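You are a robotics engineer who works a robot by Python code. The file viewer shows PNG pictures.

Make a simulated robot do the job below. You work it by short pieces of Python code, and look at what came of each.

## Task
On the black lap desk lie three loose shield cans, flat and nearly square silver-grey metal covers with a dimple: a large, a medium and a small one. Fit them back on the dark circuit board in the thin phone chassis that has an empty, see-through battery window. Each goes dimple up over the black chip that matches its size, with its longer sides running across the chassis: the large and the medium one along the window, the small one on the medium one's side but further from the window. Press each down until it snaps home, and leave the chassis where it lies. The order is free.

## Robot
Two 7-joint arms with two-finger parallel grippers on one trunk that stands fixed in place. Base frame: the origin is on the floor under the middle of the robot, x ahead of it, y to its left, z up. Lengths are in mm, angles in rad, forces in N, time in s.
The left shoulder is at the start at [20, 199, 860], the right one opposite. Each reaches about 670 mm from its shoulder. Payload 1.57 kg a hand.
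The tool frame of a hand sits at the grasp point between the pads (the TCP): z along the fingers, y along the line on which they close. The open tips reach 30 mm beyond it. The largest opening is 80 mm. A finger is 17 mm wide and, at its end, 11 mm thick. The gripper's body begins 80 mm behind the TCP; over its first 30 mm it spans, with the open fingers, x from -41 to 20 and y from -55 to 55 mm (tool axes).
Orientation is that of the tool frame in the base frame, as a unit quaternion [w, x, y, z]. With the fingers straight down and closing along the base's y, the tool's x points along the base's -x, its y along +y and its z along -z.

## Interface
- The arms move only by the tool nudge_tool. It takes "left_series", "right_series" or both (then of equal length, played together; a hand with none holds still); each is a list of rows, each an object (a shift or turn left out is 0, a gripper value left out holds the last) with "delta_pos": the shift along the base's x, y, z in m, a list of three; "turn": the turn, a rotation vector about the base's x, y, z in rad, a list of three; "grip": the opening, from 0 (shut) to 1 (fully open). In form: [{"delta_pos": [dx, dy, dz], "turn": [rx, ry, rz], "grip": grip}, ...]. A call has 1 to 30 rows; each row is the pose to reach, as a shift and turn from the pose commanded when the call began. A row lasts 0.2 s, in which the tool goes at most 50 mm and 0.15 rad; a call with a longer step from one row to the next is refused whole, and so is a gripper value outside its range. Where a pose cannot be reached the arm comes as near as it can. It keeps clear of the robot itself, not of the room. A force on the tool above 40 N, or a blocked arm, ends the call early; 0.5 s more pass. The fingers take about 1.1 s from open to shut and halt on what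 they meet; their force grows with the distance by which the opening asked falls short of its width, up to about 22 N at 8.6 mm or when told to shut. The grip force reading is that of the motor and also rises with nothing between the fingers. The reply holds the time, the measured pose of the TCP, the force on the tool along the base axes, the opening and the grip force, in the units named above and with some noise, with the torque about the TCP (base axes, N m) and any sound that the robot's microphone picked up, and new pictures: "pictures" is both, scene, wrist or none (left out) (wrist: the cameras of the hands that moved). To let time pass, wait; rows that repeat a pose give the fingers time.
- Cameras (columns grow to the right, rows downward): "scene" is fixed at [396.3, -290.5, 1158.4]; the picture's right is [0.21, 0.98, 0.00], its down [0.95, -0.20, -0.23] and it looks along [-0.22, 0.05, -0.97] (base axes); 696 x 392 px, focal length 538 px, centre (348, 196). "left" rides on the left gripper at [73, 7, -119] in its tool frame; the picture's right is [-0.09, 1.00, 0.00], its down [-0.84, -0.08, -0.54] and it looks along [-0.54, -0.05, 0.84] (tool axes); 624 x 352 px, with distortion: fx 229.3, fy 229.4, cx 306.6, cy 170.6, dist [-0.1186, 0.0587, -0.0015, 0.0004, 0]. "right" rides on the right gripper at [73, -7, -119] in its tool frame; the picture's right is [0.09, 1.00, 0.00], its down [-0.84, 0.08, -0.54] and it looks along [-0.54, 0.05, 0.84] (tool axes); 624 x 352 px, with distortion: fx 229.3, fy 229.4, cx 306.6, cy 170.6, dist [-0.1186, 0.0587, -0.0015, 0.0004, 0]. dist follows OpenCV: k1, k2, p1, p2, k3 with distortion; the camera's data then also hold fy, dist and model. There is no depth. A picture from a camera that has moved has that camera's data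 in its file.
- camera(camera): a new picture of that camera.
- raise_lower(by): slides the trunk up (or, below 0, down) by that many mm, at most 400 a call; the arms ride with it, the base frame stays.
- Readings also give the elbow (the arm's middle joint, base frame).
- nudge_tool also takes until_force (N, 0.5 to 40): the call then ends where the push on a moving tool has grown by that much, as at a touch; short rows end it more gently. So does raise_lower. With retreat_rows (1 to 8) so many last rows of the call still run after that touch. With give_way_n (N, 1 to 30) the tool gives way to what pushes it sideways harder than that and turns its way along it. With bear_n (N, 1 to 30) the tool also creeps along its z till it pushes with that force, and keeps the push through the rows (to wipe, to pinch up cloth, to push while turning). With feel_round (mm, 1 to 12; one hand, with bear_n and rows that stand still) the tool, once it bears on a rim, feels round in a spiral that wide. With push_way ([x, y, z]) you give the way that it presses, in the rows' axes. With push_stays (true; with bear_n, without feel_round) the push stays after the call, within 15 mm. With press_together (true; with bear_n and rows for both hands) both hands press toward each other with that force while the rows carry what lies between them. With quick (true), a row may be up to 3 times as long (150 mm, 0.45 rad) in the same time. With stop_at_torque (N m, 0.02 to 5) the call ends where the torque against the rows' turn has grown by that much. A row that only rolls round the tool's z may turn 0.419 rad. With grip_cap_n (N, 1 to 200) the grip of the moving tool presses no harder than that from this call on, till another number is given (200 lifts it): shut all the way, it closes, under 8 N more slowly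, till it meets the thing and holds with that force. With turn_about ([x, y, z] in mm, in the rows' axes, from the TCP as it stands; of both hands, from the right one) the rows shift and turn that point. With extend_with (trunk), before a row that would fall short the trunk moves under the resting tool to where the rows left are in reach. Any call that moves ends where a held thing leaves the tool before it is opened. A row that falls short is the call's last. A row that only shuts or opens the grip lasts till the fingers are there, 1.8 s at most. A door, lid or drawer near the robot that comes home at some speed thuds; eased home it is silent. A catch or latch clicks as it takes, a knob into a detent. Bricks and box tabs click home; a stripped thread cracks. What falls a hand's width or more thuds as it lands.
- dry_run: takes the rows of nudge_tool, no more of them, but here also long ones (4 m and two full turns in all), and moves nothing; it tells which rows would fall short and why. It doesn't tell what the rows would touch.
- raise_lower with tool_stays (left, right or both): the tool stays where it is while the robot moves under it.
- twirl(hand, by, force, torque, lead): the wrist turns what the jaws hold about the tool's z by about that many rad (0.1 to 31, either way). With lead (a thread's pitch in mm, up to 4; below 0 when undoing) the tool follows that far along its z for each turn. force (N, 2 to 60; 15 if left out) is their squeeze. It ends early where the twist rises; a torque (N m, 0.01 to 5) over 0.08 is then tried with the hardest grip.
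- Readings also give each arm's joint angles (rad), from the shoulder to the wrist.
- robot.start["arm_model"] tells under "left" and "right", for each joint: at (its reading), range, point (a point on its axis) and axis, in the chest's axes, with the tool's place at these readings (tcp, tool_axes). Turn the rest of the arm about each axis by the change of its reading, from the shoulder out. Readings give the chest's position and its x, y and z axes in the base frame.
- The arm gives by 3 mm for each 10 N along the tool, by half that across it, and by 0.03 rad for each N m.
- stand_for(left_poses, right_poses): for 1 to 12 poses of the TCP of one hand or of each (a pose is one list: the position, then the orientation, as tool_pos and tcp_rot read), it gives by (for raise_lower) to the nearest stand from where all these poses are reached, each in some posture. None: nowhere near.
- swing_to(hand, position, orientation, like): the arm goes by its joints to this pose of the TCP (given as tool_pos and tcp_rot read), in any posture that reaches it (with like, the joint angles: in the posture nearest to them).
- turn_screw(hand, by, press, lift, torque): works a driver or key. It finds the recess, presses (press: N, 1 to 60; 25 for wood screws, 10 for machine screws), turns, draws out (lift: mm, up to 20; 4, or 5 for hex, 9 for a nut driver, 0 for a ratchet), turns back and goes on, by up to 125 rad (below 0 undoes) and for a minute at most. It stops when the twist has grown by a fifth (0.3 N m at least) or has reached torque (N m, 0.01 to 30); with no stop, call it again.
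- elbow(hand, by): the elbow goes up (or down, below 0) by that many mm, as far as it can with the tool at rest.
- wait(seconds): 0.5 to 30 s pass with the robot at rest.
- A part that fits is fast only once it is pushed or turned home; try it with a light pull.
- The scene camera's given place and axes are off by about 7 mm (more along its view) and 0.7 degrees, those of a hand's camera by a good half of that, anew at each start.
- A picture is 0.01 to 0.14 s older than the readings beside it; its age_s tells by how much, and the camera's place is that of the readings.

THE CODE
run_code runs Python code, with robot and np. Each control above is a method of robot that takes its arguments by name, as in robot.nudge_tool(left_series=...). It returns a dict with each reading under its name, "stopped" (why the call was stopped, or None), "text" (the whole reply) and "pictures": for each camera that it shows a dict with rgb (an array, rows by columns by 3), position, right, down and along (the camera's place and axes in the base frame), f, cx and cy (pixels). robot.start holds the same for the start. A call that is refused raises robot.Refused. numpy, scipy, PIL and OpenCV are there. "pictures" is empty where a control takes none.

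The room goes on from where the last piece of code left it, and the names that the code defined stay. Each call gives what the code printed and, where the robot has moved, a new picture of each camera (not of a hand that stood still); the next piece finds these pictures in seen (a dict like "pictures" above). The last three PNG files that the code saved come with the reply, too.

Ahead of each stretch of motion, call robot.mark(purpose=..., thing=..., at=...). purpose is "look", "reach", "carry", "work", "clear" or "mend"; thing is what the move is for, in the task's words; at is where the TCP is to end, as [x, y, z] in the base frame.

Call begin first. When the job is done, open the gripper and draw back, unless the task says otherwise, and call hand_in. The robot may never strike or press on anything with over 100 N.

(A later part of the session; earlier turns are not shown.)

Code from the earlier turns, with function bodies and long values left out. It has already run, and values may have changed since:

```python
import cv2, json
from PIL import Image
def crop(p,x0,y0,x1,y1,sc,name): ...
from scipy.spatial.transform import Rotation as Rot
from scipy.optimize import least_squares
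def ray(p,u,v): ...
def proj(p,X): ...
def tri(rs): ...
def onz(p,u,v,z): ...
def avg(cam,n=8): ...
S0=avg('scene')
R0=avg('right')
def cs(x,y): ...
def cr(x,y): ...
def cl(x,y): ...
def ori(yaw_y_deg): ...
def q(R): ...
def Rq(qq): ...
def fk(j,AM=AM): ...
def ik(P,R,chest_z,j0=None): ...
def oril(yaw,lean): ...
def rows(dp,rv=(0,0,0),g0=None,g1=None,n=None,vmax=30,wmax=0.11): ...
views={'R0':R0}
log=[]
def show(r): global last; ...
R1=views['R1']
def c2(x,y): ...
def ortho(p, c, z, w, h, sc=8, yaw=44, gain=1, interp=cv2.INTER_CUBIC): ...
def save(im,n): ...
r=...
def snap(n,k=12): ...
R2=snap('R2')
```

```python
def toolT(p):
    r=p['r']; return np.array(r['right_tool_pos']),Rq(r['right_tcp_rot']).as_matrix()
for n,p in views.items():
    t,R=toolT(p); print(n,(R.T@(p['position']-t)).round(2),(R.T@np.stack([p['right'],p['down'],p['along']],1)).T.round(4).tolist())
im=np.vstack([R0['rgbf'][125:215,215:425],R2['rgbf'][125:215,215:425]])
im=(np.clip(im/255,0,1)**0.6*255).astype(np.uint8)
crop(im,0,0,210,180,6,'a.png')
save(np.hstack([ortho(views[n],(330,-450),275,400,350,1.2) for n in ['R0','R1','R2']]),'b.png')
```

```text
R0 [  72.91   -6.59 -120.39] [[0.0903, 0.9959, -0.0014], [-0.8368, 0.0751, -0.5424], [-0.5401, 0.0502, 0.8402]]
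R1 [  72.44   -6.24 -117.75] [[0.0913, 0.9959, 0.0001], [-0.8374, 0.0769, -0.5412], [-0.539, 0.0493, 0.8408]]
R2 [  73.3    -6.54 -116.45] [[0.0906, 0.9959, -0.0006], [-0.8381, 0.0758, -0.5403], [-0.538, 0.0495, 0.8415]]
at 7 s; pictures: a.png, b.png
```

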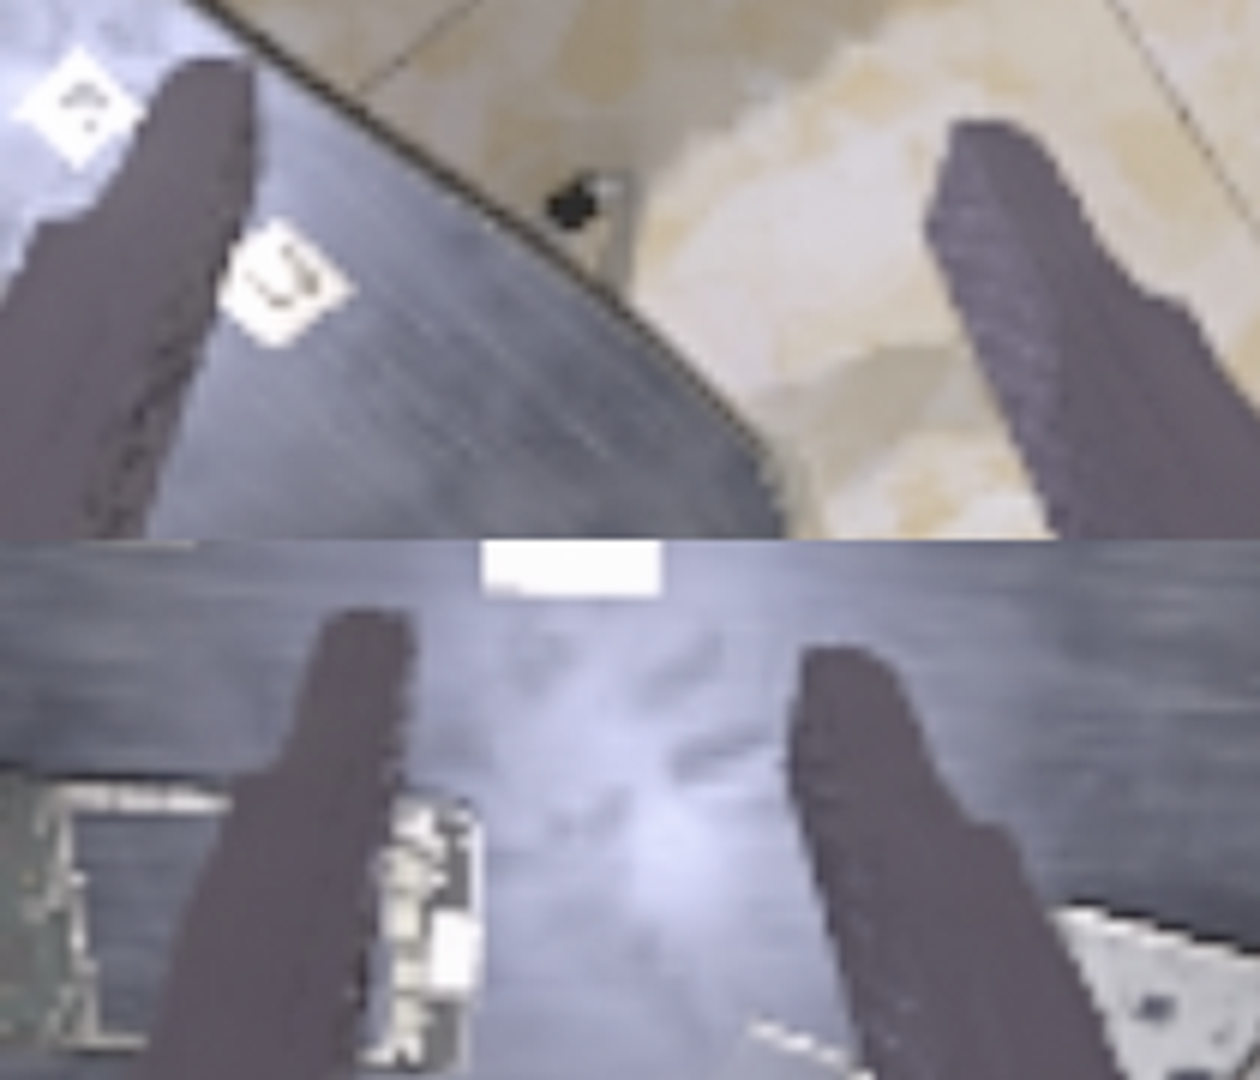

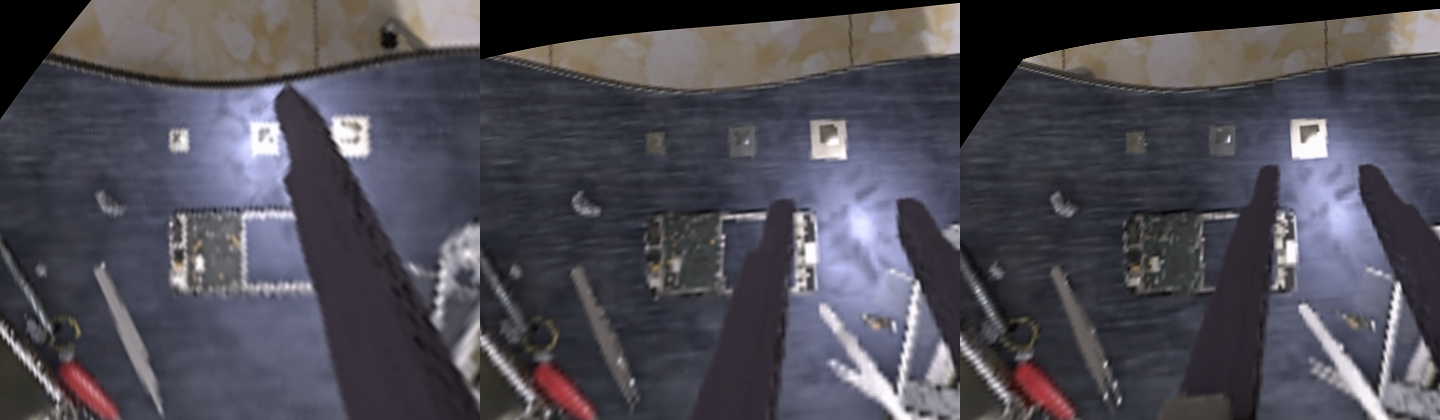

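```python
for n,p in views.items(): print(n,p['position'],p['right'],p['along'])
def gmask(p):
    m=np.ones((352,624),np.uint8)*255
    if 'dist' not in p:
        m=np.ones((392,696),np.uint8)*255; m[:200,140:]=0; return m
    op=p['r']['right_opening']; k=(op-43.9)/(79.8-43.9)
    def L(a,b): return np.array(a)+(np.array(b)-np.array(a))*k
    cv2.fillPoly(m,[np.array([L((266,134),(242,132)),L((286,134),(260,132)),L((267,278),(218,278)),L((205,278),(135,278))]).astype(np.int32),
                    np.array([L((345,140),(368,142)),L((366,140),(390,142)),L((447,285),(510,285)),L((378,285),(420,285))]).astype(np.int32)],0)
    cv2.fillPoly(m,[np.array([(150,268),(500,278),(540,352),(110,352)],np.int32)],0)
    if op<36: m[122:175,290:342]=0
    m[:3]=0;m[-3:]=0;m[:,:3]=0;m[:,-3:]=0
    return cv2.erode(m,np.ones((5,5),np.uint8))
def camR(p):
    U,_,Vt=np.linalg.svd(np.stack([p['right'],p['down'],p['along']],1)); return U@Vt
def corr(p,x):
    R=camR(p);o=dict(p);o['position']=p['position']+R@x[:3];R2_=R@Rot.from_rotvec(x[3:6]).as_matrix()
    o['right'],o['down'],o['along']=R2_.T;return o
def o2w(c,z,w,h,sc,yaw,uv):
    a=np.radians(yaw);ex=np.array([np.cos(a),np.sin(a),0]);ey=np.array([np.sin(a),-np.cos(a),0]);uv=np.atleast_2d(uv)
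    return np.array([c[0],c[1],z])+((uv[:,0]+.5)/sc-w/2)[:,None]*ex+((uv[:,1]+.5)/sc-h/2)[:,None]*ey
def match(pa,pb,c,z,w,h,sc,kind,hw=16,sr=8,thr=0.85,step=14):
    ims=[];ms=[]
    for p in (pa,pb):
        im=ortho(p,c,z,w,h,sc)
        m=ortho(dict(p,rgbf=gmask(p)),c,z,w,h,sc,interp=cv2.INTER_LINEAR)>254
        b=cv2.GaussianBlur(im,(0,0),2)
        fl=(b[...,0]>95)&(b[...,0]>b[...,2]-3)
        if kind=='floor': m&=fl
        else: m&=~cv2.dilate(cv2.morphologyEx(fl.astype(np.uint8),cv2.MORPH_OPEN,np.ones((int(36*sc),int(36*sc)),np.uint8)),np.ones((9,9),np.uint8)).astype(bool)
        g=np.log(np.clip(im.mean(2),0,None)+20).astype(np.float32); g=cv2.GaussianBlur(g,(0,0),1.2)-cv2.GaussianBlur(g,(0,0),7)
        ims.append(g);ms.append(cv2.erode(m.astype(np.uint8),np.ones((2*hw+9,2*hw+9),np.uint8)))
    out=[]
    H,W=ims[0].shape
    for y in range(hw+sr,H-hw-sr,step):
        for x in range(hw+sr,W-hw-sr,step):
            if not(ms[0][y,x] and ms[1][y,x]): continue
            s_=cv2.matchTemplate(ims[1][y-hw-sr:y+hw+sr+1,x-hw-sr:x+hw+sr+1],ims[0][y-hw:y+hw+1,x-hw:x+hw+1],cv2.TM_CCOEFF_NORMED)
            j,i=np.unravel_index(s_.argmax(),s_.shape)
            if s_[j,i]<thr or min(i,j)==0 or max(i,j)==2*sr: continue
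            n=s_[j-1:j+2,i-1:i+2].astype(float)
            g=np.array([n[1,2]-n[1,0],n[2,1]-n[0,1]])/2;hxy=(n[2,2]+n[0,0]-n[0,2]-n[2,0])/4
            Hs=np.array([[n[1,2]+n[1,0]-2*n[1,1],hxy],[hxy,n[2,1]+n[0,1]-2*n[1,1]]])
            if np.linalg.eigvalsh(-Hs)[0]<0.02: continue
            d=-np.linalg.solve(Hs,g)+[i-sr,j-sr]
            A=o2w(c,z,w,h,sc,44,[x,y]);B=o2w(c,z,w,h,sc,44,[x+d[0],y+d[1]])
            out.append(np.r_[proj(pa,A)[0],proj(pb,B)[0]])
    return np.array(out)
def ndir(p,uv):
    if 'dist' in p:
        K=np.array([[p['f'],0,p['cx']],[0,p['fy'],p['cy']],[0,0,1]])
        xy=cv2.undistortPointsIter(np.ascontiguousarray(uv,float).reshape(-1,1,2),K,np.array(p['dist']),None,None,(3,100,1e-9))[:,0]
    else: xy=(uv-[p['cx'],p['cy']])/p['f']
    return np.c_[xy,np.ones(len(xy))]
MX=np.zeros(6)
M={}
def addm(a,b,zd=275):
    pa,pb=corr(views[a],MX),corr(views[b],MX)
    for kind,args in dict(floor=((350,-200),0,1400,1200,0.6),desk=((330,-450),zd,460,300,1.2)).items():
        m=match(pa,pb,*args,kind)
        if len(m): M[a,b,kind]=(m,ndir(pa,m[:,:2]))
        print(a,b,kind,len(m))
for a,b in [('R0','R1'),('R1','R2'),('R0','R2')]: addm(a,b)
def resid(x,verbose=False):
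    out=[]
    for (a,b,kind),(m,d) in M.items():
        pa,pb=corr(views[a],x),corr(views[b],x)
        D=d@camR(pa).T;z=0 if kind=='floor' else x[6]
        X=pa['position']+D*((z-pa['position'][2])/D[:,2])[:,None]
        e=proj(pb,X)-m[:,2:];out.append(e.ravel())
        if verbose: print(a,b,kind,len(e),np.median(e,0).round(2),np.median(abs(e),0).round(2))
    return np.r_[np.concatenate(out),x[:3]/3*0.3,x[3:6]/0.006*0.3]
so=least_squares(resid,np.r_[MX,275],loss='soft_l1',f_scale=0.2,x_scale=[1,1,1,.003,.003,.003,1]);print(so.x.round(4));resid(so.x,True)
print(np.sqrt(np.diag(np.linalg.inv(so.jac.T@so.jac)))*0.3)
```

```text
R0 [ 138.3 -284.1  594.4] [-9.230e-02  9.957e-01 -6.000e-04] [ 0.54    0.0496 -0.8403]
R1 [ 294.3 -296.7  549.1] [ 0.6516  0.7586 -0.002 ] [ 0.4098 -0.3543 -0.8405]
R2 [ 293.4 -296.9  489.1] [ 0.6507  0.7593 -0.0013] [ 0.4099 -0.3527 -0.8412]
R0 R1 floor 18
R0 R1 desk 73
R1 R2 floor 71
R1 R2 desk 153
R0 R2 floor 6
R0 R2 desk 52
[-2.614800e+00  8.626500e+00 -1.244060e+01  8.900000e-03 -1.500000e-03
  7.100000e-03  2.899762e+02]
R0 R1 floor 18 [-4.15  0.14] [4.15 0.37]
R0 R1 desk 73 [-0.   -0.31] [0.28 0.49]
R1 R2 floor 71 [-0.02  0.45] [0.12 0.48]
R1 R2 desk 153 [0.09 0.42] [0.24 0.42]
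R0 R2 floor 6 [-1.28  1.52] [1.28 1.52]
R0 R2 desk 52 [0.31 0.03] [0.47 0.32]
[6.18429298e-01 1.87883368e+00 1.45953325e+00 7.64045010e-04
 5.62758417e-03 8.74389787e-03 1.27203919e+00]
at 7 s; pictures: none, as the robot has not moved
```

```python
CT=dict(R0);CT['position']=np.array([72.9,-6.5,-118.6]);CT['right']=np.array([0.0907,0.9959,-0.0004]);CT['down']=np.array([-0.8374,0.076,-0.5413]);CT['along']=np.array([-0.539,0.0496,0.8408])
def cf(x,y): return (215+x/6-.5,125+y/6-.5)
for n,c in dict(l80=(255,62),r80=(953,122),r80far=(925,225),l44=(412,71),r44=(803,110),r44far=(790,210),lo44=(325,68),ro44=(885,112)).items():
    print(n,onz(CT,*cf(*c),30).round(1))
def vcorr(p,x,e):
    o=corr(p,x);o['position']=o['position']+e[:3];R=Rot.from_rotvec(e[3:]).as_matrix()
    for k in ['right','down','along']:o[k]=R@o[k]
    return o
def solve(names,extra=None,verbose=True):
    def cams(x): return {n:vcorr(views[n],x,x[7+6*i:13+6*i]) for i,n in enumerate(names)}
    def resid(x,verbose=False):
        C=cams(x);out=[]
        for (a,b,kind),(m,d) in M.items():
            if a not in C or b not in C: continue
            pa,pb=C[a],C[b]
            D=d@camR(pa).T;z=0 if kind=='floor' else x[6]
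            X=pa['position']+D*((z-pa['position'][2])/D[:,2])[:,None]
            e=proj(pb,X)-m[:,2:];out.append(e.ravel())
            if verbose: print(a,b,kind,len(e),np.median(e,0).round(2),np.median(abs(e),0).round(2))
        e=np.concatenate(out)/0.25; e=np.sign(e)*np.sqrt(np.log1p(e*e))
        return np.r_[e*0.7,x[:3]/2.5,x[3:6]/0.005,(x[7:].reshape(-1,6)/[.4,.4,.7,.001,.001,.001]).ravel(),extra(x,C) if extra else []]
    x0=np.r_[MX,275,np.zeros(6*len(names))]
    so=least_squares(resid,x0,x_scale=np.r_[[1,1,1,.003,.003,.003,1],[1,1,1,.003,.003,.003]*len(names)])
    if verbose:
        resid(so.x,True);print(so.x[:7].round(4),np.sqrt(np.diag(np.linalg.inv(so.jac.T@so.jac)))[:7].round(4));print(so.x[7:].reshape(-1,6).round(4))
    return so.x,cams(so.x)
np.set_printoptions(suppress=True,linewidth=160)
x,C=solve(['R0','R1','R2'])
for n,c in dict(l80=(255,62),r80=(953,122),r80far=(925,225),l44=(412,71),r44=(803,110),r44far=(790,210)).items():
    print(n,onz(corr(CT,x),*cf(*c),30).round(1))
```

```text
l80 [  4.3 -35.3  30. ]
r80 [ 4.1 48.5 30. ]
r80far [-10.4  48.5  30. ]
l44 [  4.7 -16.8  30. ]
r44 [ 4. 30. 30.]
r44far [-9.8 30.9 30. ]
lo44 [  4.3 -27.   30. ]
ro44 [ 4.6 39.9 30. ]
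R0 R1 floor 18 [-0.06  0.11] [0.13 0.21]
R0 R1 desk 73 [0.27 0.08] [0.4  0.18]
R1 R2 floor 71 [-0.01  0.03] [0.08 0.09]
R1 R2 desk 153 [ 0.04 -0.01] [0.17 0.12]
R0 R2 floor 6 [-0.44  0.24] [0.44 0.49]
R0 R2 desk 52 [ 0.42 -0.01] [0.52 0.18]
[ -3.8146  -2.4038  -3.0645  -0.0033  -0.0002   0.0042 280.6048] [1.1182 1.3675 2.028  0.0014 0.0028 0.004  1.3613]
[[ 0.0825 -0.1529  0.077   0.0019  0.0003  0.0009]
 [-0.1462  0.2007 -0.2353  0.0005  0.0016 -0.0008]
 [ 0.0637 -0.0478  0.2579 -0.002  -0.0006 -0.0003]]
l80 [  6.6 -39.6  30. ]
r80 [ 6.  45.1 30. ]
r80far [-8.7 45.  30. ]
l44 [  7.  -20.9  30. ]
r44 [ 5.9 26.3 30. ]
r44far [-8.  27.2 30. ]
at 7 s; pictures: none, as the robot has not moved
```

```python
FP=dict(l80=(255,62),r80=(953,122),r80far=(925,225),l44=(412,71),r44=(803,110),r44far=(790,210),lo44=(325,68),ro44=(885,112))
FD=ndir(CT,np.array([cf(*c) for c in FP.values()]))
SC=ndir(CT,np.array([c2(405,605),c2(531,613),c2(828,621),c2(942,625)]))
def fing(x,z=30):
    c=corr(CT,x);D=FD@camR(c).T;return c['position']+D*((z-c['position'][2])/D[:,2])[:,None]
def extra(x,C):
    F=fing(x,29)
    return [(F[0,1]+F[1,1])/0.6,(F[3,1]+F[4,1])/0.6,(F[6,1]+F[7,1])/1.0,(F[1,0]+F[2,0])/2,(F[4,0]+F[5,0])/2,(F[0,0]-F[1,0])/.5,(F[3,0]-F[4,0])/.5]
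x,C=solve(['R0','R1','R2'],extra);print(fing(x).round(1));MX=x[:6]
def c5(x,y): return (130+x/5-.5,80+y/5-.5)
def quad(P):
    P=np.array(P);print('centre',P.mean(0).round(2),[ (np.linalg.norm(d).round(1).item(),np.degrees(np.arctan2(d[1],d[0])).round(1).item()) for d in np.roll(P,-1,0)-P])
for z in [277,280,283]:
    quad([onz(C['R2'],*c5(*c),z) for c in [(833,103),(991,114),(975,274),(826,266)]])
save(ortho(C['R2'],(310,-420),x[6]+1,220,170,6),'a.png')
```

```text
R0 R1 floor 18 [-0.05  0.09] [0.07 0.2 ]
R0 R1 desk 73 [0.28 0.08] [0.42 0.17]
R1 R2 floor 71 [-0.01  0.02] [0.08 0.08]
R1 R2 desk 153 [ 0.05 -0.01] [0.17 0.11]
R0 R2 floor 6 [-0.3   0.25] [0.3  0.49]
R0 R2 desk 52 [0.44 0.  ] [0.47 0.18]
[ -6.3088  -3.5655  -0.9542  -0.0031   0.0012   0.002  279.9672] [0.3613 0.5912 1.4696 0.0014 0.002  0.0026 1.0556]
[[-0.2774 -0.1414 -0.173   0.0023  0.0009  0.0008]
 [ 0.0152  0.1919 -0.4537  0.0003  0.0013 -0.0007]
 [ 0.2622 -0.0505  0.4616 -0.0022 -0.0007 -0.0003]]
[[  7.3 -41.5  30. ]
 [  7.   41.9  30. ]
 [ -7.5  41.8  30. ]
 [  7.7 -23.1  30. ]
 [  6.8  23.4  30. ]
 [ -6.9  24.4  30. ]
 [  7.2 -33.2  30. ]
 [  7.5  33.3  30. ]]
centre [ 347.87 -346.71  277.  ] [(29.4, 45.4), (32.4, -43.7), (29.8, -134.0), (32.8, 135.6)]
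centre [ 347.   -346.04  280.  ] [(29.0, 45.4), (32.0, -43.7), (29.4, -134.0), (32.3, 135.6)]
centre [ 346.13 -345.37  283.  ] [(28.6, 45.4), (31.5, -43.7), (29.0, -134.0), (31.8, 135.6)]
at 7 s; pictures: a.png
```

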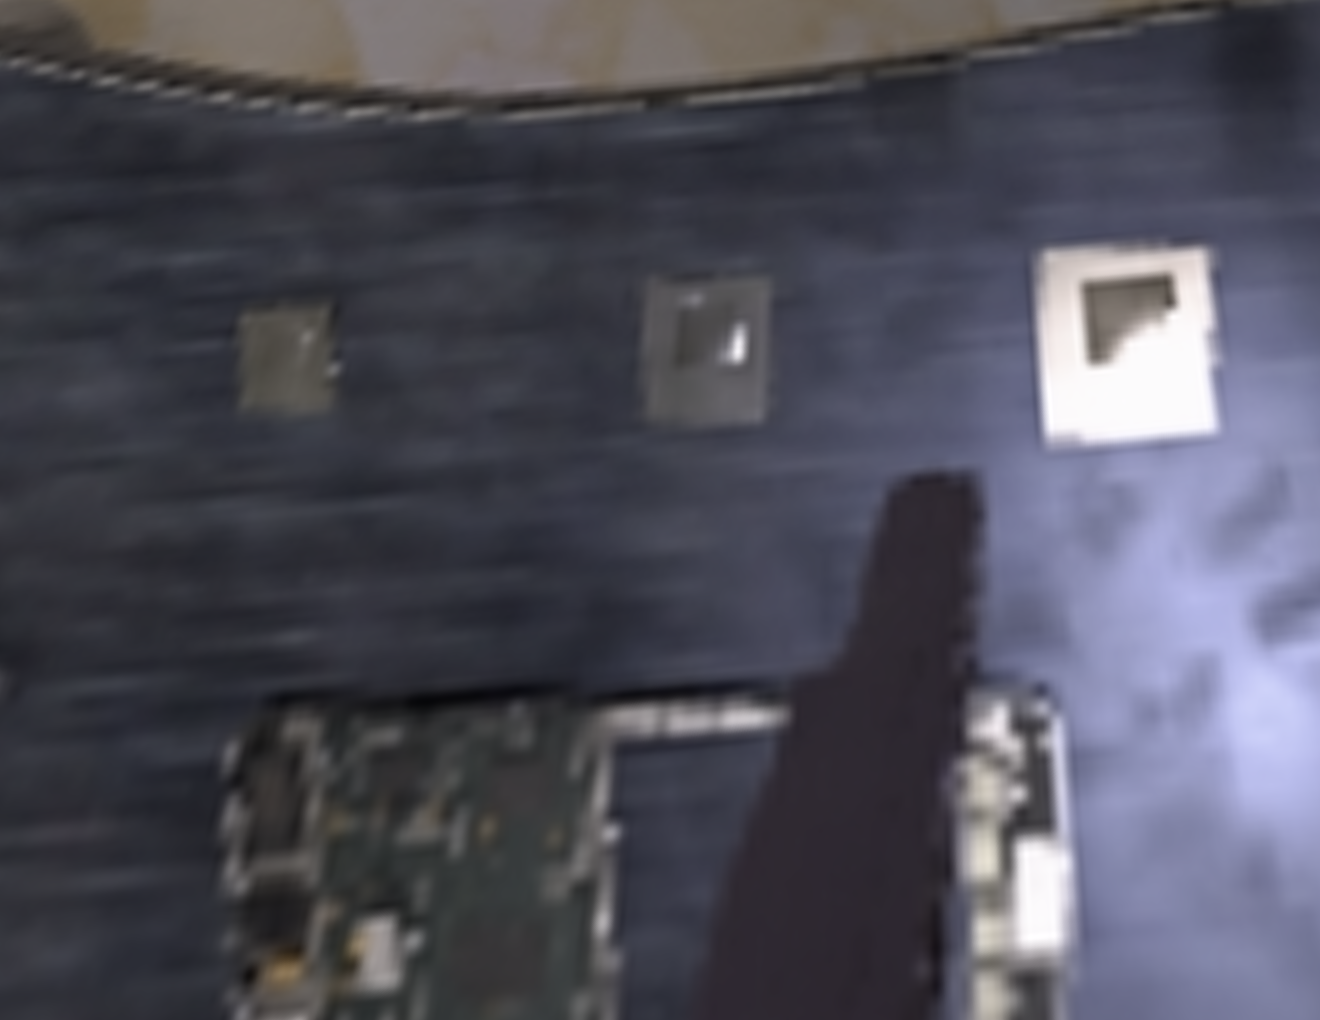

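```python
def tool_of(pc,x=None):
    c=corr(CT,MX if x is None else x); R=camR(pc)@camR(c).T; return pc['position']-R@c['position'],R
def yaw_of(R): return np.degrees(np.arctan2(R[1,1],R[0,1]))
for n in C:
    t,R=tool_of(C[n]);print(n,t.round(2),yaw_of(R).round(2),R[:,2].round(4))
cmd=np.array([349.,-345.,370.5]);cyaw=44.0
def go(P,yaw=None,g=None,n=None,hold=0,vmax=30,**kw):
    global cmd,cyaw
    P=np.array(P,float);yaw=cyaw if yaw is None else yaw
    rw=rows(P-cmd,[0,0,np.radians(yaw-cyaw)],g1=None if g is None else g/80,n=n,vmax=vmax)
    rw+= [rw[-1]]*hold
    r=robot.nudge_tool(right_series=rw,**kw);show(r);cmd=P;cyaw=yaw
    if r['stopped']: print(r['text'])
    return r
robot.mark(purpose='reach',thing='large shield can',at=[346.7,-345.8,310])
go([346.7,-345.8,320],45.7)
R3=snap('R3')
crop(R3,130,100,400,270,5,'a.png')
```

```text
R0 [ 210.94 -277.41  475.67] 90.14 [ 0.0003  0.0013 -1.    ]
R1 [ 349.41 -344.58  429.99] 44.09 [-0.0026 -0.0019 -1.    ]
R2 [ 349.02 -345.07  371.06] 44.18 [-0.0009 -0.0031 -1.    ]
t 8.0 pos [345.9, -344.3, 320.3] yaw 45.95 z-axis [-0.0037  0.0015 -1.    ] F [-0.9, 0.1, -0.2] T [0.03, 0.06, -0.03] open 43.9 gf 0.0 stop None
  joints [0.55, 0.838, -0.386, 1.504, 0.929, -1.785, 0.979] chest [-0.5, 0.3, 630.6] {"right joints allow a turn about the tool's z of": [2.269, -4.014]}
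at 8 s; pictures: scene, right, a.png
```

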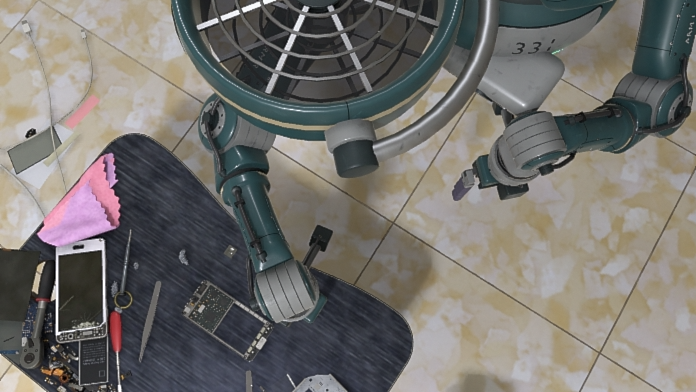

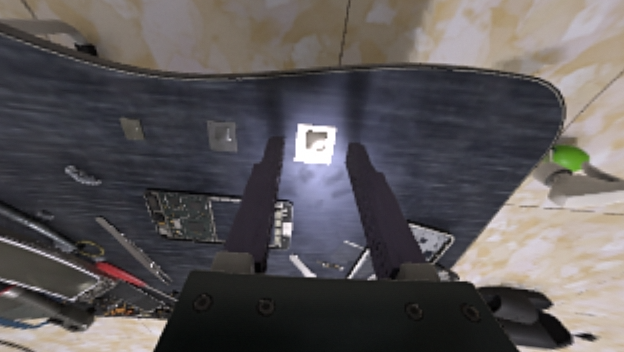

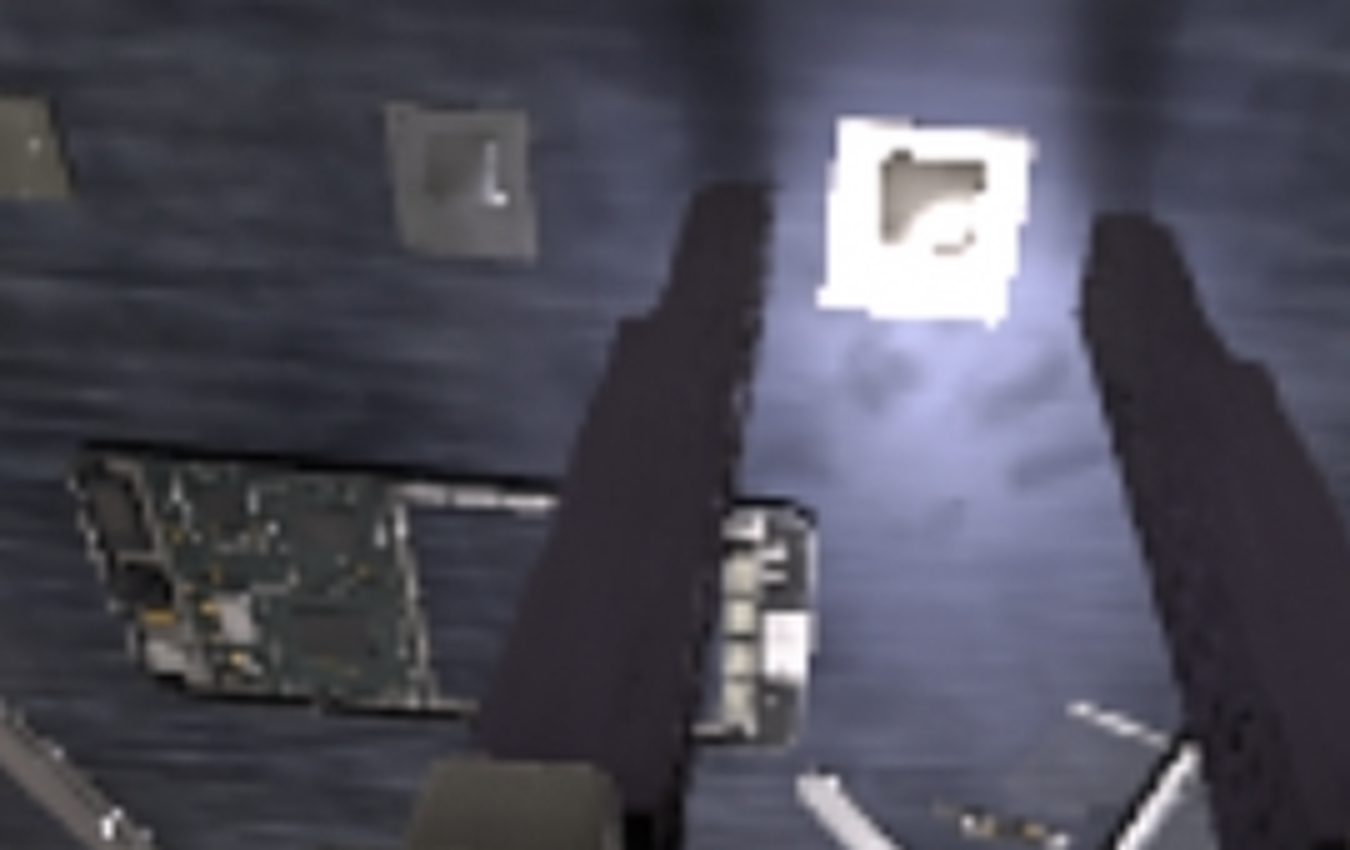

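```python
addm('R2','R3',279);addm('R1','R3',279)
x,C=solve(['R0','R1','R2','R3'],extra);MX=x[:6]
for n in C:
    t,R=tool_of(C[n]);print(n,t.round(2),yaw_of(R).round(2),R[:,2].round(4))
def c5b(x,y): return (130+x/5-.5,100+y/5-.5)
for z in [279,281,283]:
    quad([onz(C['R3'],*c5b(*c),z) for c in [(839,117),(1033,133),(1002,324),(820,308)]])
def zscan(a,b,c,w,h,zs=np.arange(270,292,.5)):
    sc_=[]
    for z in zs:
        g=[np.log(ortho(C[n],c,z,w,h,2).mean(2).clip(0)+20) for n in (a,b)]
        g=[cv2.GaussianBlur(i,(0,0),1.5)-cv2.GaussianBlur(i,(0,0),8) for i in g]
        sc_.append(np.corrcoef(g[0].ravel(),g[1].ravel())[0,1])
    return zs[np.argmax(sc_)],round(max(sc_),2)
for nm,c,w in [('desk',(275,-420),30),('desk',(285,-455),40),('desk',(230,-480),40),('desk',(400,-280),50),('M',(297,-397),36),('S',(248,-447),30),('L',(347,-346),42),('board',(327,-487),45)]:
    print(nm,zscan('R1','R3',c,w,w),zscan('R2','R3',c,w,w))
save(np.vstack([ortho(C[n],(297,-397),281,190,50,7) for n in ['R1','R2','R3']]),'a.png')
```

```text
R2 R3 floor 33
R2 R3 desk 107
R1 R3 floor 28
R1 R3 desk 81
R0 R1 floor 18 [-0.06  0.13] [0.11 0.21]
R0 R1 desk 73 [0.28 0.07] [0.38 0.17]
R1 R2 floor 71 [-0.03  0.02] [0.1  0.08]
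R1 R2 desk 153 [ 0.03 -0.  ] [0.18 0.11]
R0 R2 floor 6 [-0.25  0.3 ] [0.25 0.54]
R0 R2 desk 52 [ 0.44 -0.  ] [0.45 0.18]
R2 R3 floor 33 [-0.06  0.  ] [0.09 0.06]
R2 R3 desk 107 [ 0.03 -0.  ] [0.23 0.17]
R1 R3 floor 28 [-0.03  0.05] [0.08 0.07]
R1 R3 desk 81 [ 0.11 -0.01] [0.26 0.14]
[ -6.2796  -3.6812  -0.288   -0.0021   0.001    0.0032 279.9842] [0.3332 0.5725 1.3807 0.0012 0.0019 0.0025 1.0095]
[[-0.2356 -0.2582  0.2027  0.0024  0.0008  0.0016]
 [-0.2373  0.1263 -0.1964  0.0001  0.0018  0.0001]
 [-0.0495 -0.0563  0.817  -0.0024 -0.0003  0.0005]
 [ 0.5224  0.1883 -1.1573  0.0005 -0.0006 -0.0024]]
R0 [ 210.98 -277.45  476.06] 90.18 [ 0.0004  0.0015 -1.    ]
R1 [ 349.14 -344.62  430.23] 44.14 [-0.003  -0.0022 -1.    ]
R2 [ 348.7  -345.05  371.4 ] 44.23 [-0.0013 -0.0033 -1.    ]
R3 [ 345.47 -345.13  320.08] 45.81 [-0.0048 -0.0021 -1.    ]
centre [ 346.76 -346.46  279.  ] [(28.5, 46.0), (32.8, -44.0), (29.4, -134.9), (32.4, 134.3)]
centre [ 345.95 -345.89  281.  ] [(28.1, 46.0), (32.4, -44.0), (29.0, -134.9), (32.0, 134.3)]
centre [ 345.14 -345.32  283.  ] [(27.7, 46.0), (32.0, -44.0), (28.7, -134.9), (31.5, 134.3)]
desk (np.float64(280.0), np.float64(0.97)) (np.float64(280.0), np.float64(0.99))
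desk (np.float64(279.5), np.float64(0.96)) (np.float64(279.5), np.float64(0.98))
desk (np.float64(279.5), np.float64(0.97)) (np.float64(279.5), np.float64(0.99))
desk (np.float64(280.0), np.float64(0.96)) (np.float64(280.0), np.float64(0.98))
M (np.float64(280.5), np.float64(0.87)) (np.float64(282.0), np.float64(0.84))
S (np.float64(281.0), np.float64(0.9)) (np.float64(282.0), np.float64(0.86))
L (np.float64(280.5), np.float64(0.82)) (np.float64(278.0), np.float64(0.92))
board (np.float64(283.0), np.float64(0.62)) (np.float64(283.0), np.float64(0.59))
at 8 s; pictures: a.png
```

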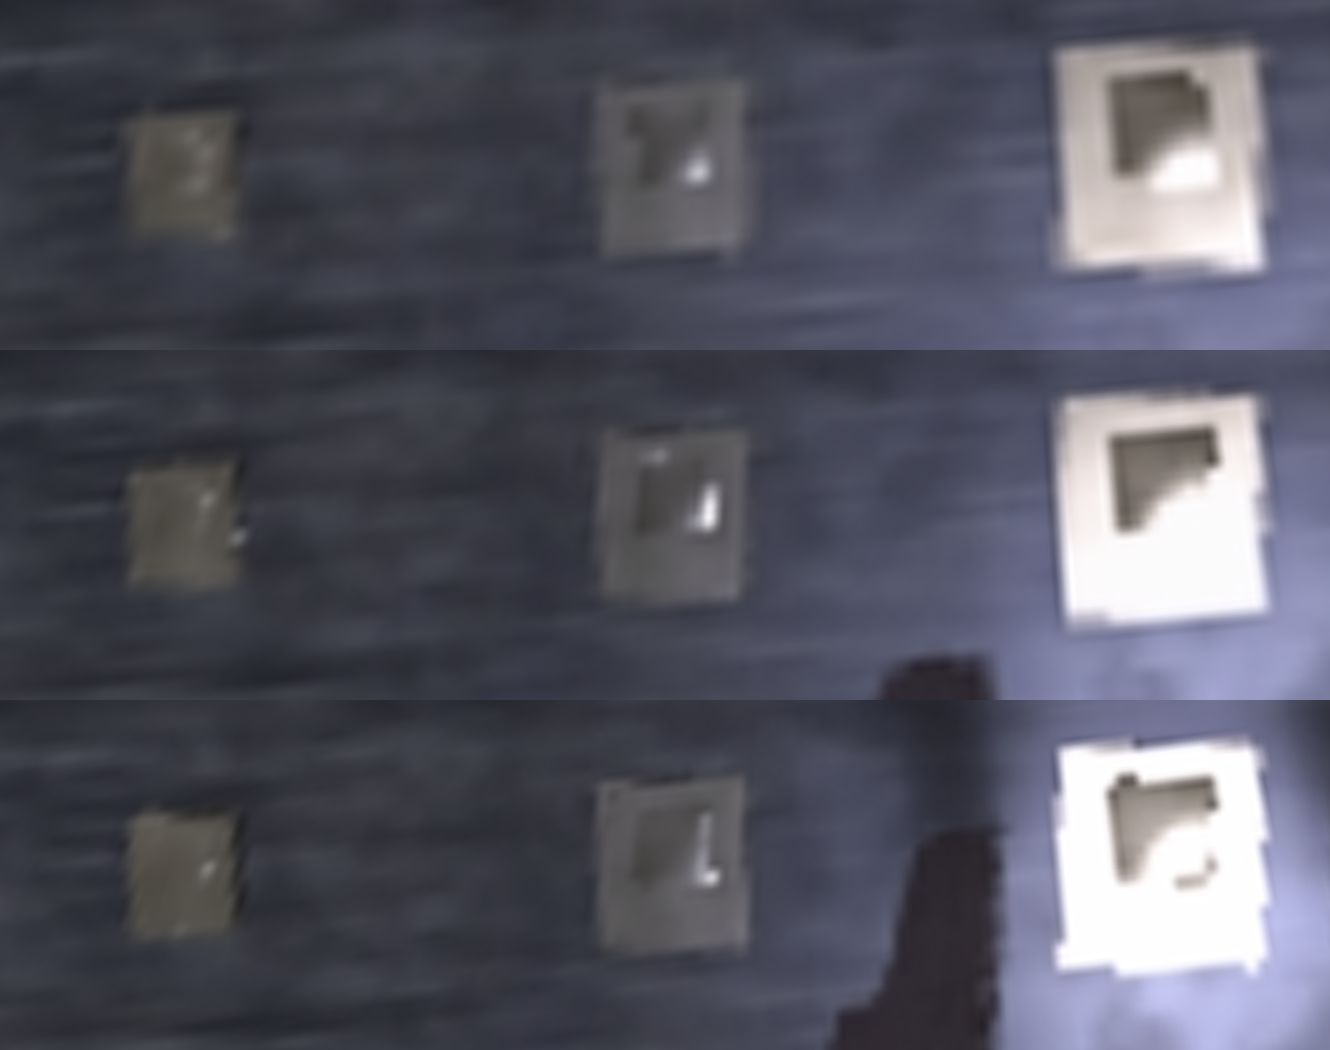

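```python
def down_rows(dxy,zs,g=None,dyaw=0):
    out=[]
    for i,z in enumerate(zs):
        k=min(1,(i+1)/2)
        d={'delta_pos':[dxy[0]*k/1000,dxy[1]*k/1000,-z/1000],'turn':[0,0,np.radians(dyaw)*k]}
        if g is not None:d['grip']=g/80
        out.append(d)
    return out
r=robot.nudge_tool(right_series=down_rows((0.4,-0.5),[2.5,5,6.5,7.5,8.3,9,9.7,10.4,11.1,11.8,12.5,13.2,14],g=36),until_force=2);show(r);print(r['text'])
R4=snap('R4')
crop(R4,250,110,380,200,9,'a.png')
print(tool_of(corr(R4,MX)))
```

```text
t 10.8 pos [347.5, -346.7, 310.8] yaw 45.95 z-axis [-0.0037  0.0015 -1.    ] F [-0.6, 0.4, 0.5] T [0.03, 0.03, 0.02] open 35.9 gf 0.1 stop stopped in row 12 (right hand): the force on the tool changed by as much as was asked; the commanded pose now lies on the row's line, as far along as the tool got
  joints [0.541, 0.826, -0.394, 1.473, 0.913, -1.751, 0.96] chest [-0.3, 0.2, 630.5] {"right joints allow a turn about the tool's z of": [2.443, -4.014], 'stopped in row 12 (right hand)': "the force on the tool changed by as much as was asked; the commanded pose now lies on the row's line, as far along as the tool got"}
t: 10.8
left_tool_pos: [239.1, -26.4, 339.8]
left_tcp_rot: [0.0, 0.001, 1.0, 0.0]
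left_ft_force: [0.0, -0.1, 0.3]
left_torque: [-0.02, -0.01, 0.06]
left_opening: 79.9
left_grasp_force: 0.1
left_joint angles: [0.808, 0.012, -1.178, 1.815, 0.838, -2.014, 1.471]
left_elbow: [198.4, 176.5, 474.5]
right_tool_pos: [347.5, -346.7, 310.8]
right_tcp_rot: [-0.002, 0.375, 0.927, 0.0]
right_ft_force: [-0.6, 0.4, 0.5]
right_torque: [0.03, 0.03, 0.02]
right_opening: 35.9
right_grasp_force: 0.1
right_joint angles: [0.541, 0.826, -0.394, 1.473, 0.913, -1.751, 0.96]
right_elbow: [129.3, -367.2, 497.5]
right joints allow a turn about the tool's z of: [2.443, -4.014]
trunk travel left (down, up): [-5.0, 1235.0]
chest position: [-0.3, 0.2, 630.5]
chest axes: [[1.0, 0.0, 0.0], [0.0, 1.0, 0.0], [0.0, 0.0, 1.0]]
stopped in row 12 (right hand): the force on the tool changed by as much as was asked; the commanded pose now lies on the row's line, as far along as the tool got
(array([ 346.79522827, -346.0030812 ,  310.66802126]), array([[-0.71893564,  0.69507387, -0.00196594],
       [ 0.69507661,  0.71893359, -0.00172904],
       [ 0.00021157, -0.00260955, -0.99999657]]))
at 11 s; pictures: scene, right, a.png
```

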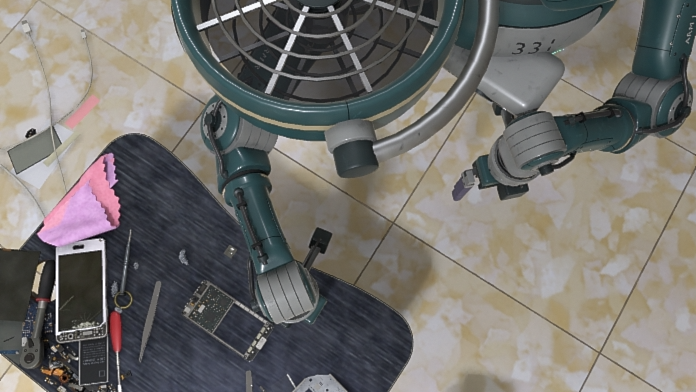

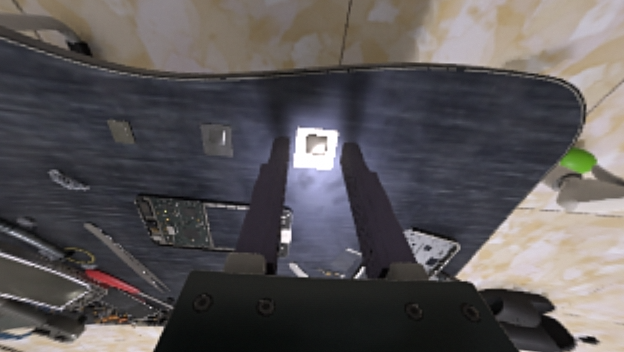

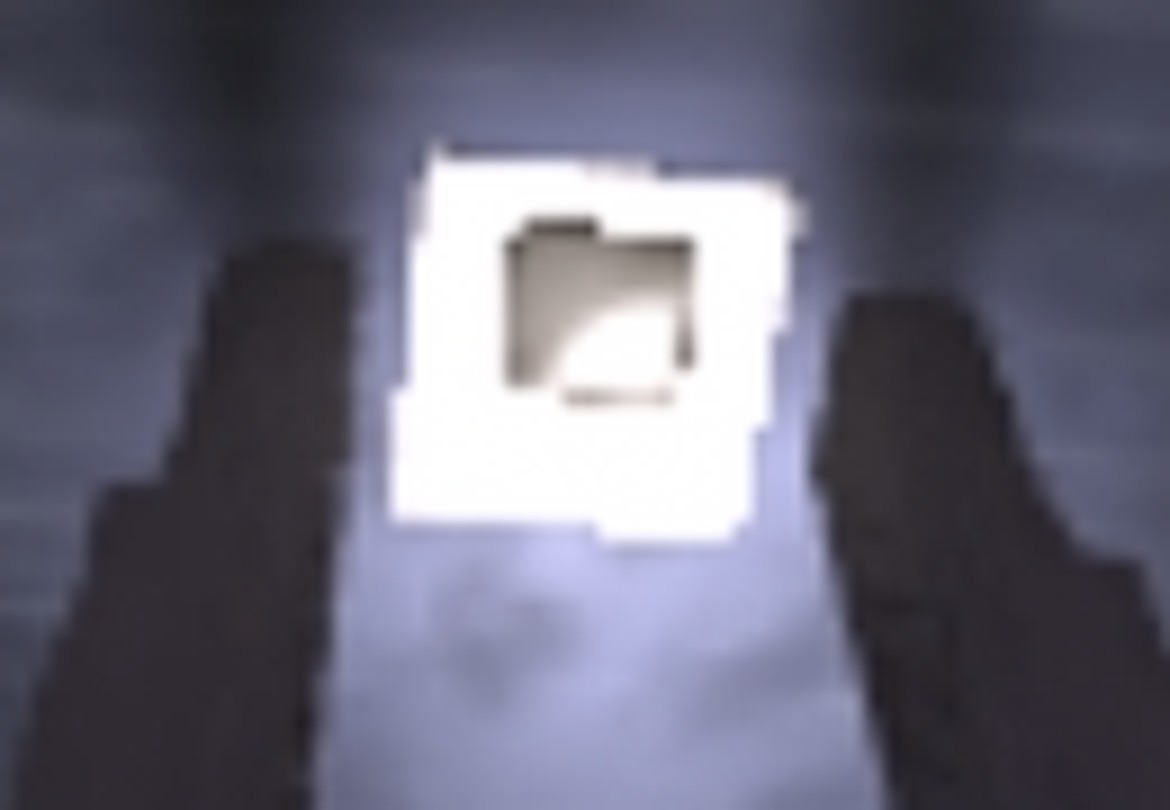

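```python
addm('R3','R4',280);addm('R2','R4',280)
x,C=solve(['R0','R1','R2','R3','R4'],extra,verbose=False);MX=x[:6];print(x[:7])
for n in C:
    t,R=tool_of(C[n]);print(n,t.round(2),yaw_of(R).round(2),R[:,2].round(4))
for nm,c,w in [('desk',(275,-420),30),('desk',(285,-455),40),('desk',(400,-280),50)]:
    print(nm,zscan('R1','R4',c,w,w,np.arange(277,283,.1)),zscan('R2','R4',c,w,w,np.arange(277,283,.1)))
def c9(x,y): return (250+x/9-.5,110+y/9-.5)
quad([onz(corr(CT,MX),*c9(*c),28.5) for c in [(425,147),(803,186),(738,546),(386,512)]])
```

```text
R3 R4 floor 38
R3 R4 desk 127
R2 R4 floor 25
R2 R4 desk 79
[ -6.14570185  -3.78301655   0.50621174  -0.00186005   0.00035383   0.00332083 279.74352683]
R0 [ 211.06 -277.48  476.23] 90.18 [ 0.0006  0.0017 -1.    ]
R1 [ 349.11 -344.51  430.44] 44.14 [-0.0026 -0.0021 -1.    ]
R2 [ 348.66 -344.95  371.68] 44.22 [-0.0009 -0.0032 -1.    ]
R3 [ 345.42 -345.07  320.39] 45.81 [-0.0043 -0.002  -1.    ]
R4 [ 346.82 -346.24  309.58] 45.98 [-0.0036 -0.0021 -1.    ]
desk (np.float64(279.50000000000057), np.float64(0.97)) (np.float64(279.80000000000064), np.float64(0.99))
desk (np.float64(279.2000000000005), np.float64(0.95)) (np.float64(279.40000000000055), np.float64(0.98))
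desk (np.float64(280.0000000000007), np.float64(0.96)) (np.float64(279.90000000000066), np.float64(0.98))
centre [ 0.67 -0.06 28.5 ] [(28.5, 91.2), (32.4, -179.6), (29.5, -88.5), (32.2, 2.0)]
at 11 s; pictures: none, as the robot has not moved
```

```python
r=robot.nudge_tool(right_series=[{'grip':0.0}],grip_cap_n=10);show(r)
R5=snap('R5')
crop(R5,250,110,380,200,9,'a.png')
```

```text
t 12.0 pos [346.4, -345.6, 309.9] yaw 45.95 z-axis [-0.0037  0.0015 -1.    ] F [0.1, -0.4, 0.0] T [0.04, -0.02, -0.06] open 28.1 gf 8.5 stop None
  joints [0.536, 0.827, -0.393, 1.478, 0.915, -1.752, 0.963] chest [-0.4, 0.2, 630.5] {'left_mean force': [-0.02, 0.06, 0.07], 'right_mean force': [-0.06, 0.02, 0.25], "right joints allow a turn about the tool's z of": [2.443, -4.014]}
at 12 s; pictures: scene, right, a.png
```

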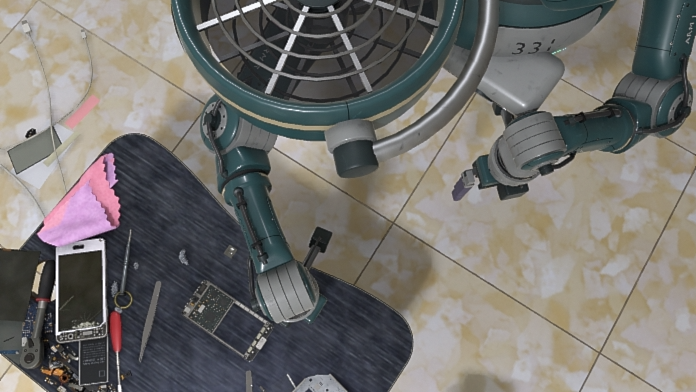

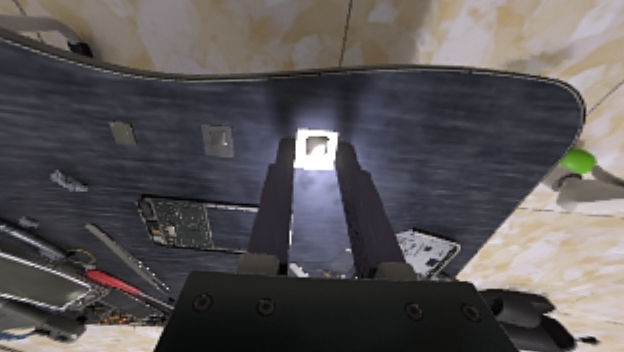

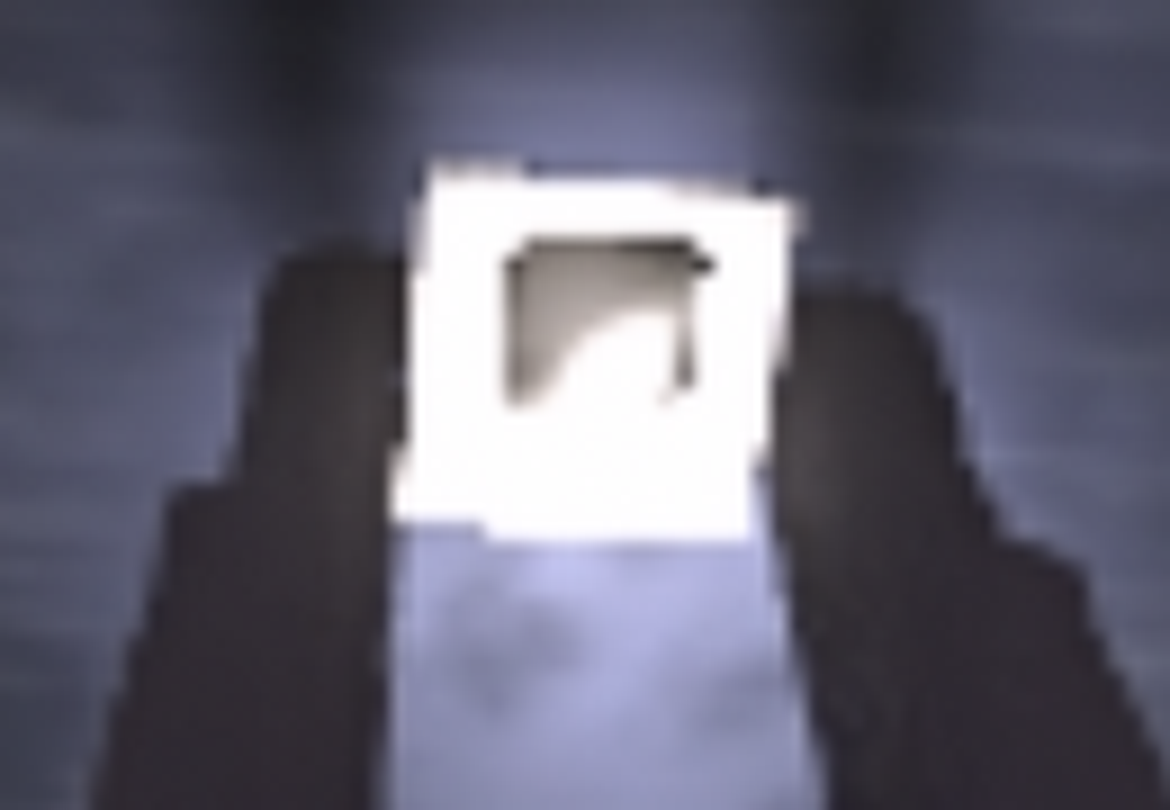

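```python
BC=(327,-487)
ims=[ortho(C[n],BC,283,80,80,6) for n in ['R1','R2','R3','R4']]
ims.append(np.mean(ims,0));ims.append(ortho(S0,(326,-494),283,80,80,6))
save((np.vstack([np.hstack(ims[:3]),np.hstack(ims[3:])])-20)*2.2,'a.png')
```

```text
at 12 s; pictures: a.png
```

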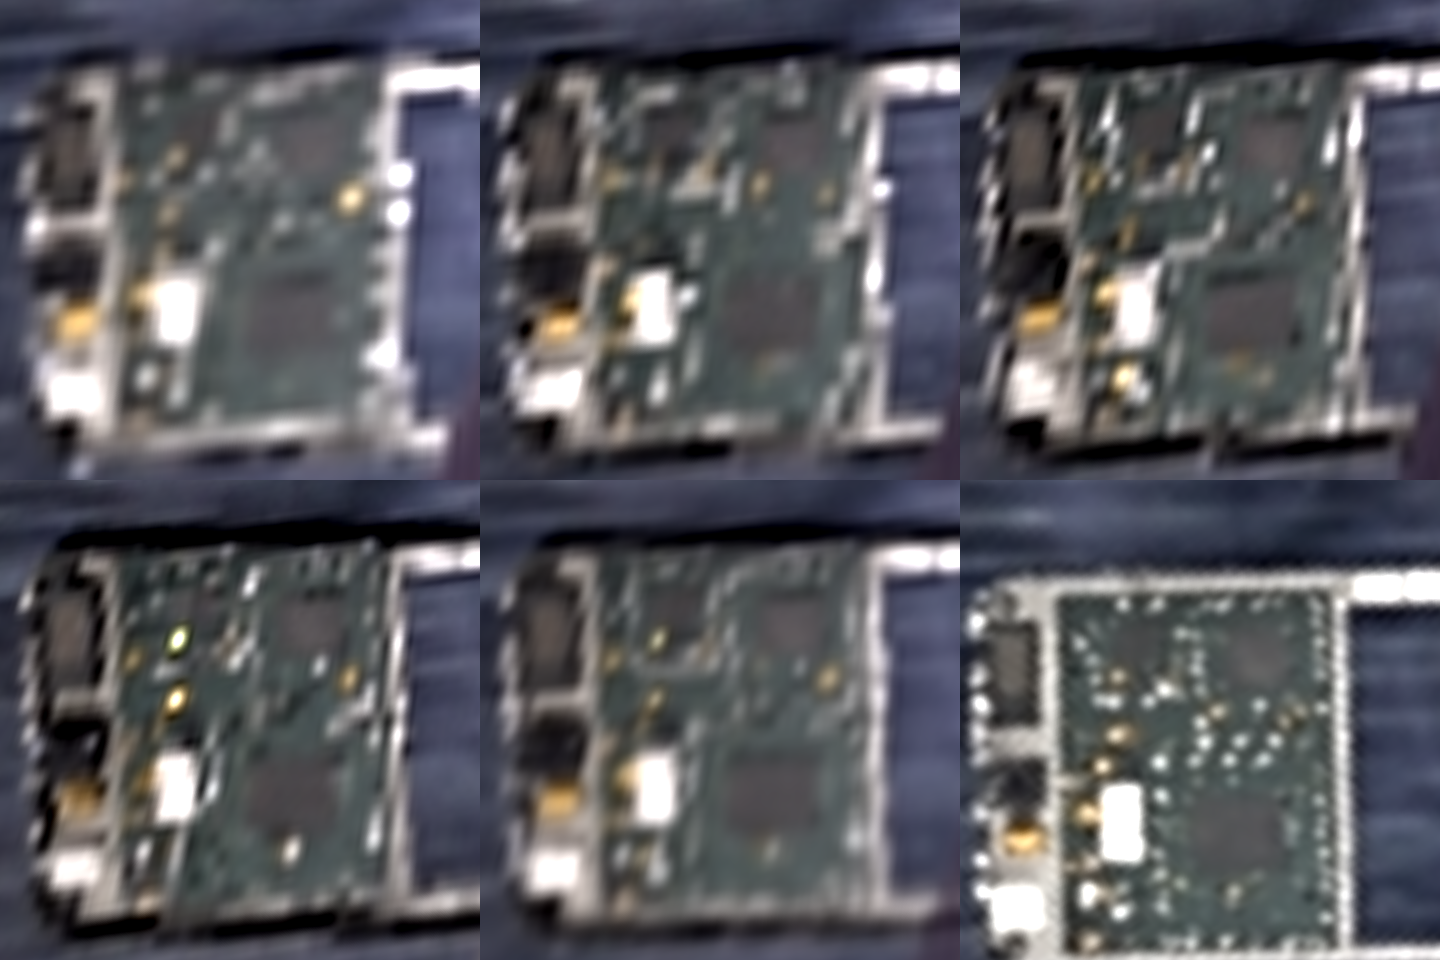

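```python
def arc(P,yaw=None,n=10,g=None,top=None,**kw):
    # rises first, then flows over to P
    global cmd,cyaw
    P=np.array(P,float);yaw=cyaw if yaw is None else yaw;d=P-cmd;rw=[]
    h=d[2] if top is None else top-cmd[2]
    B=np.array([[0,0,0],[0,0,h],[d[0]*(1 if top else .7),d[1]*(1 if top else .7),h],d])
    for i in range(1,n+1):
        t=i/n;t=0.5*t+0.5*t*t*(3-2*t)
        p=3*(1-t)**2*t*B[1]+3*(1-t)*t*t*B[2]+t**3*B[3]
        k=np.clip((i-1)/(n-1),0,1);k=0.6*k+0.4*k*k*(3-2*k)
        row={'delta_pos':(p/1000).tolist(),'turn':[0,0,float(np.radians(yaw-cyaw)*k)]}
        if g is not None and i>1: row['grip']=g/80
        rw.append(row)
    dr=robot.dry_run(right_series=rw)['text']
    if 'every row is in reach' not in dr: print(dr); return None
    r=robot.nudge_tool(right_series=rw,**kw);show(r);cmd=P;cyaw=yaw
    if r['stopped']: print(r['text'])
    return r
cmd=np.array([346.8,-346.0,309.7])
robot.mark(purpose='carry',thing='large shield can',at=[344.2,-492.3,314])
r=arc([344.2,-492.3,370],44.0,n=10)
if r:
    R6=snap('R6');crop(R6,240,70,390,190,8,'a.png')
```

```text
t 14.5 pos [343.3, -493.9, 370.0] yaw 44.35 z-axis [ 0.0021 -0.0052 -1.    ] F [0.4, 0.2, 0.0] T [-0.02, 0.02, 0.02] open 28.1 gf 8.9 stop None
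  joints [0.908, 0.984, -0.44, 0.864, 0.941, -1.723, 0.422] chest [-0.1, -0.2, 629.4] {"right joints allow a turn about the tool's z of": [2.793, -3.491]}
at 15 s; pictures: scene, right, a.png
```

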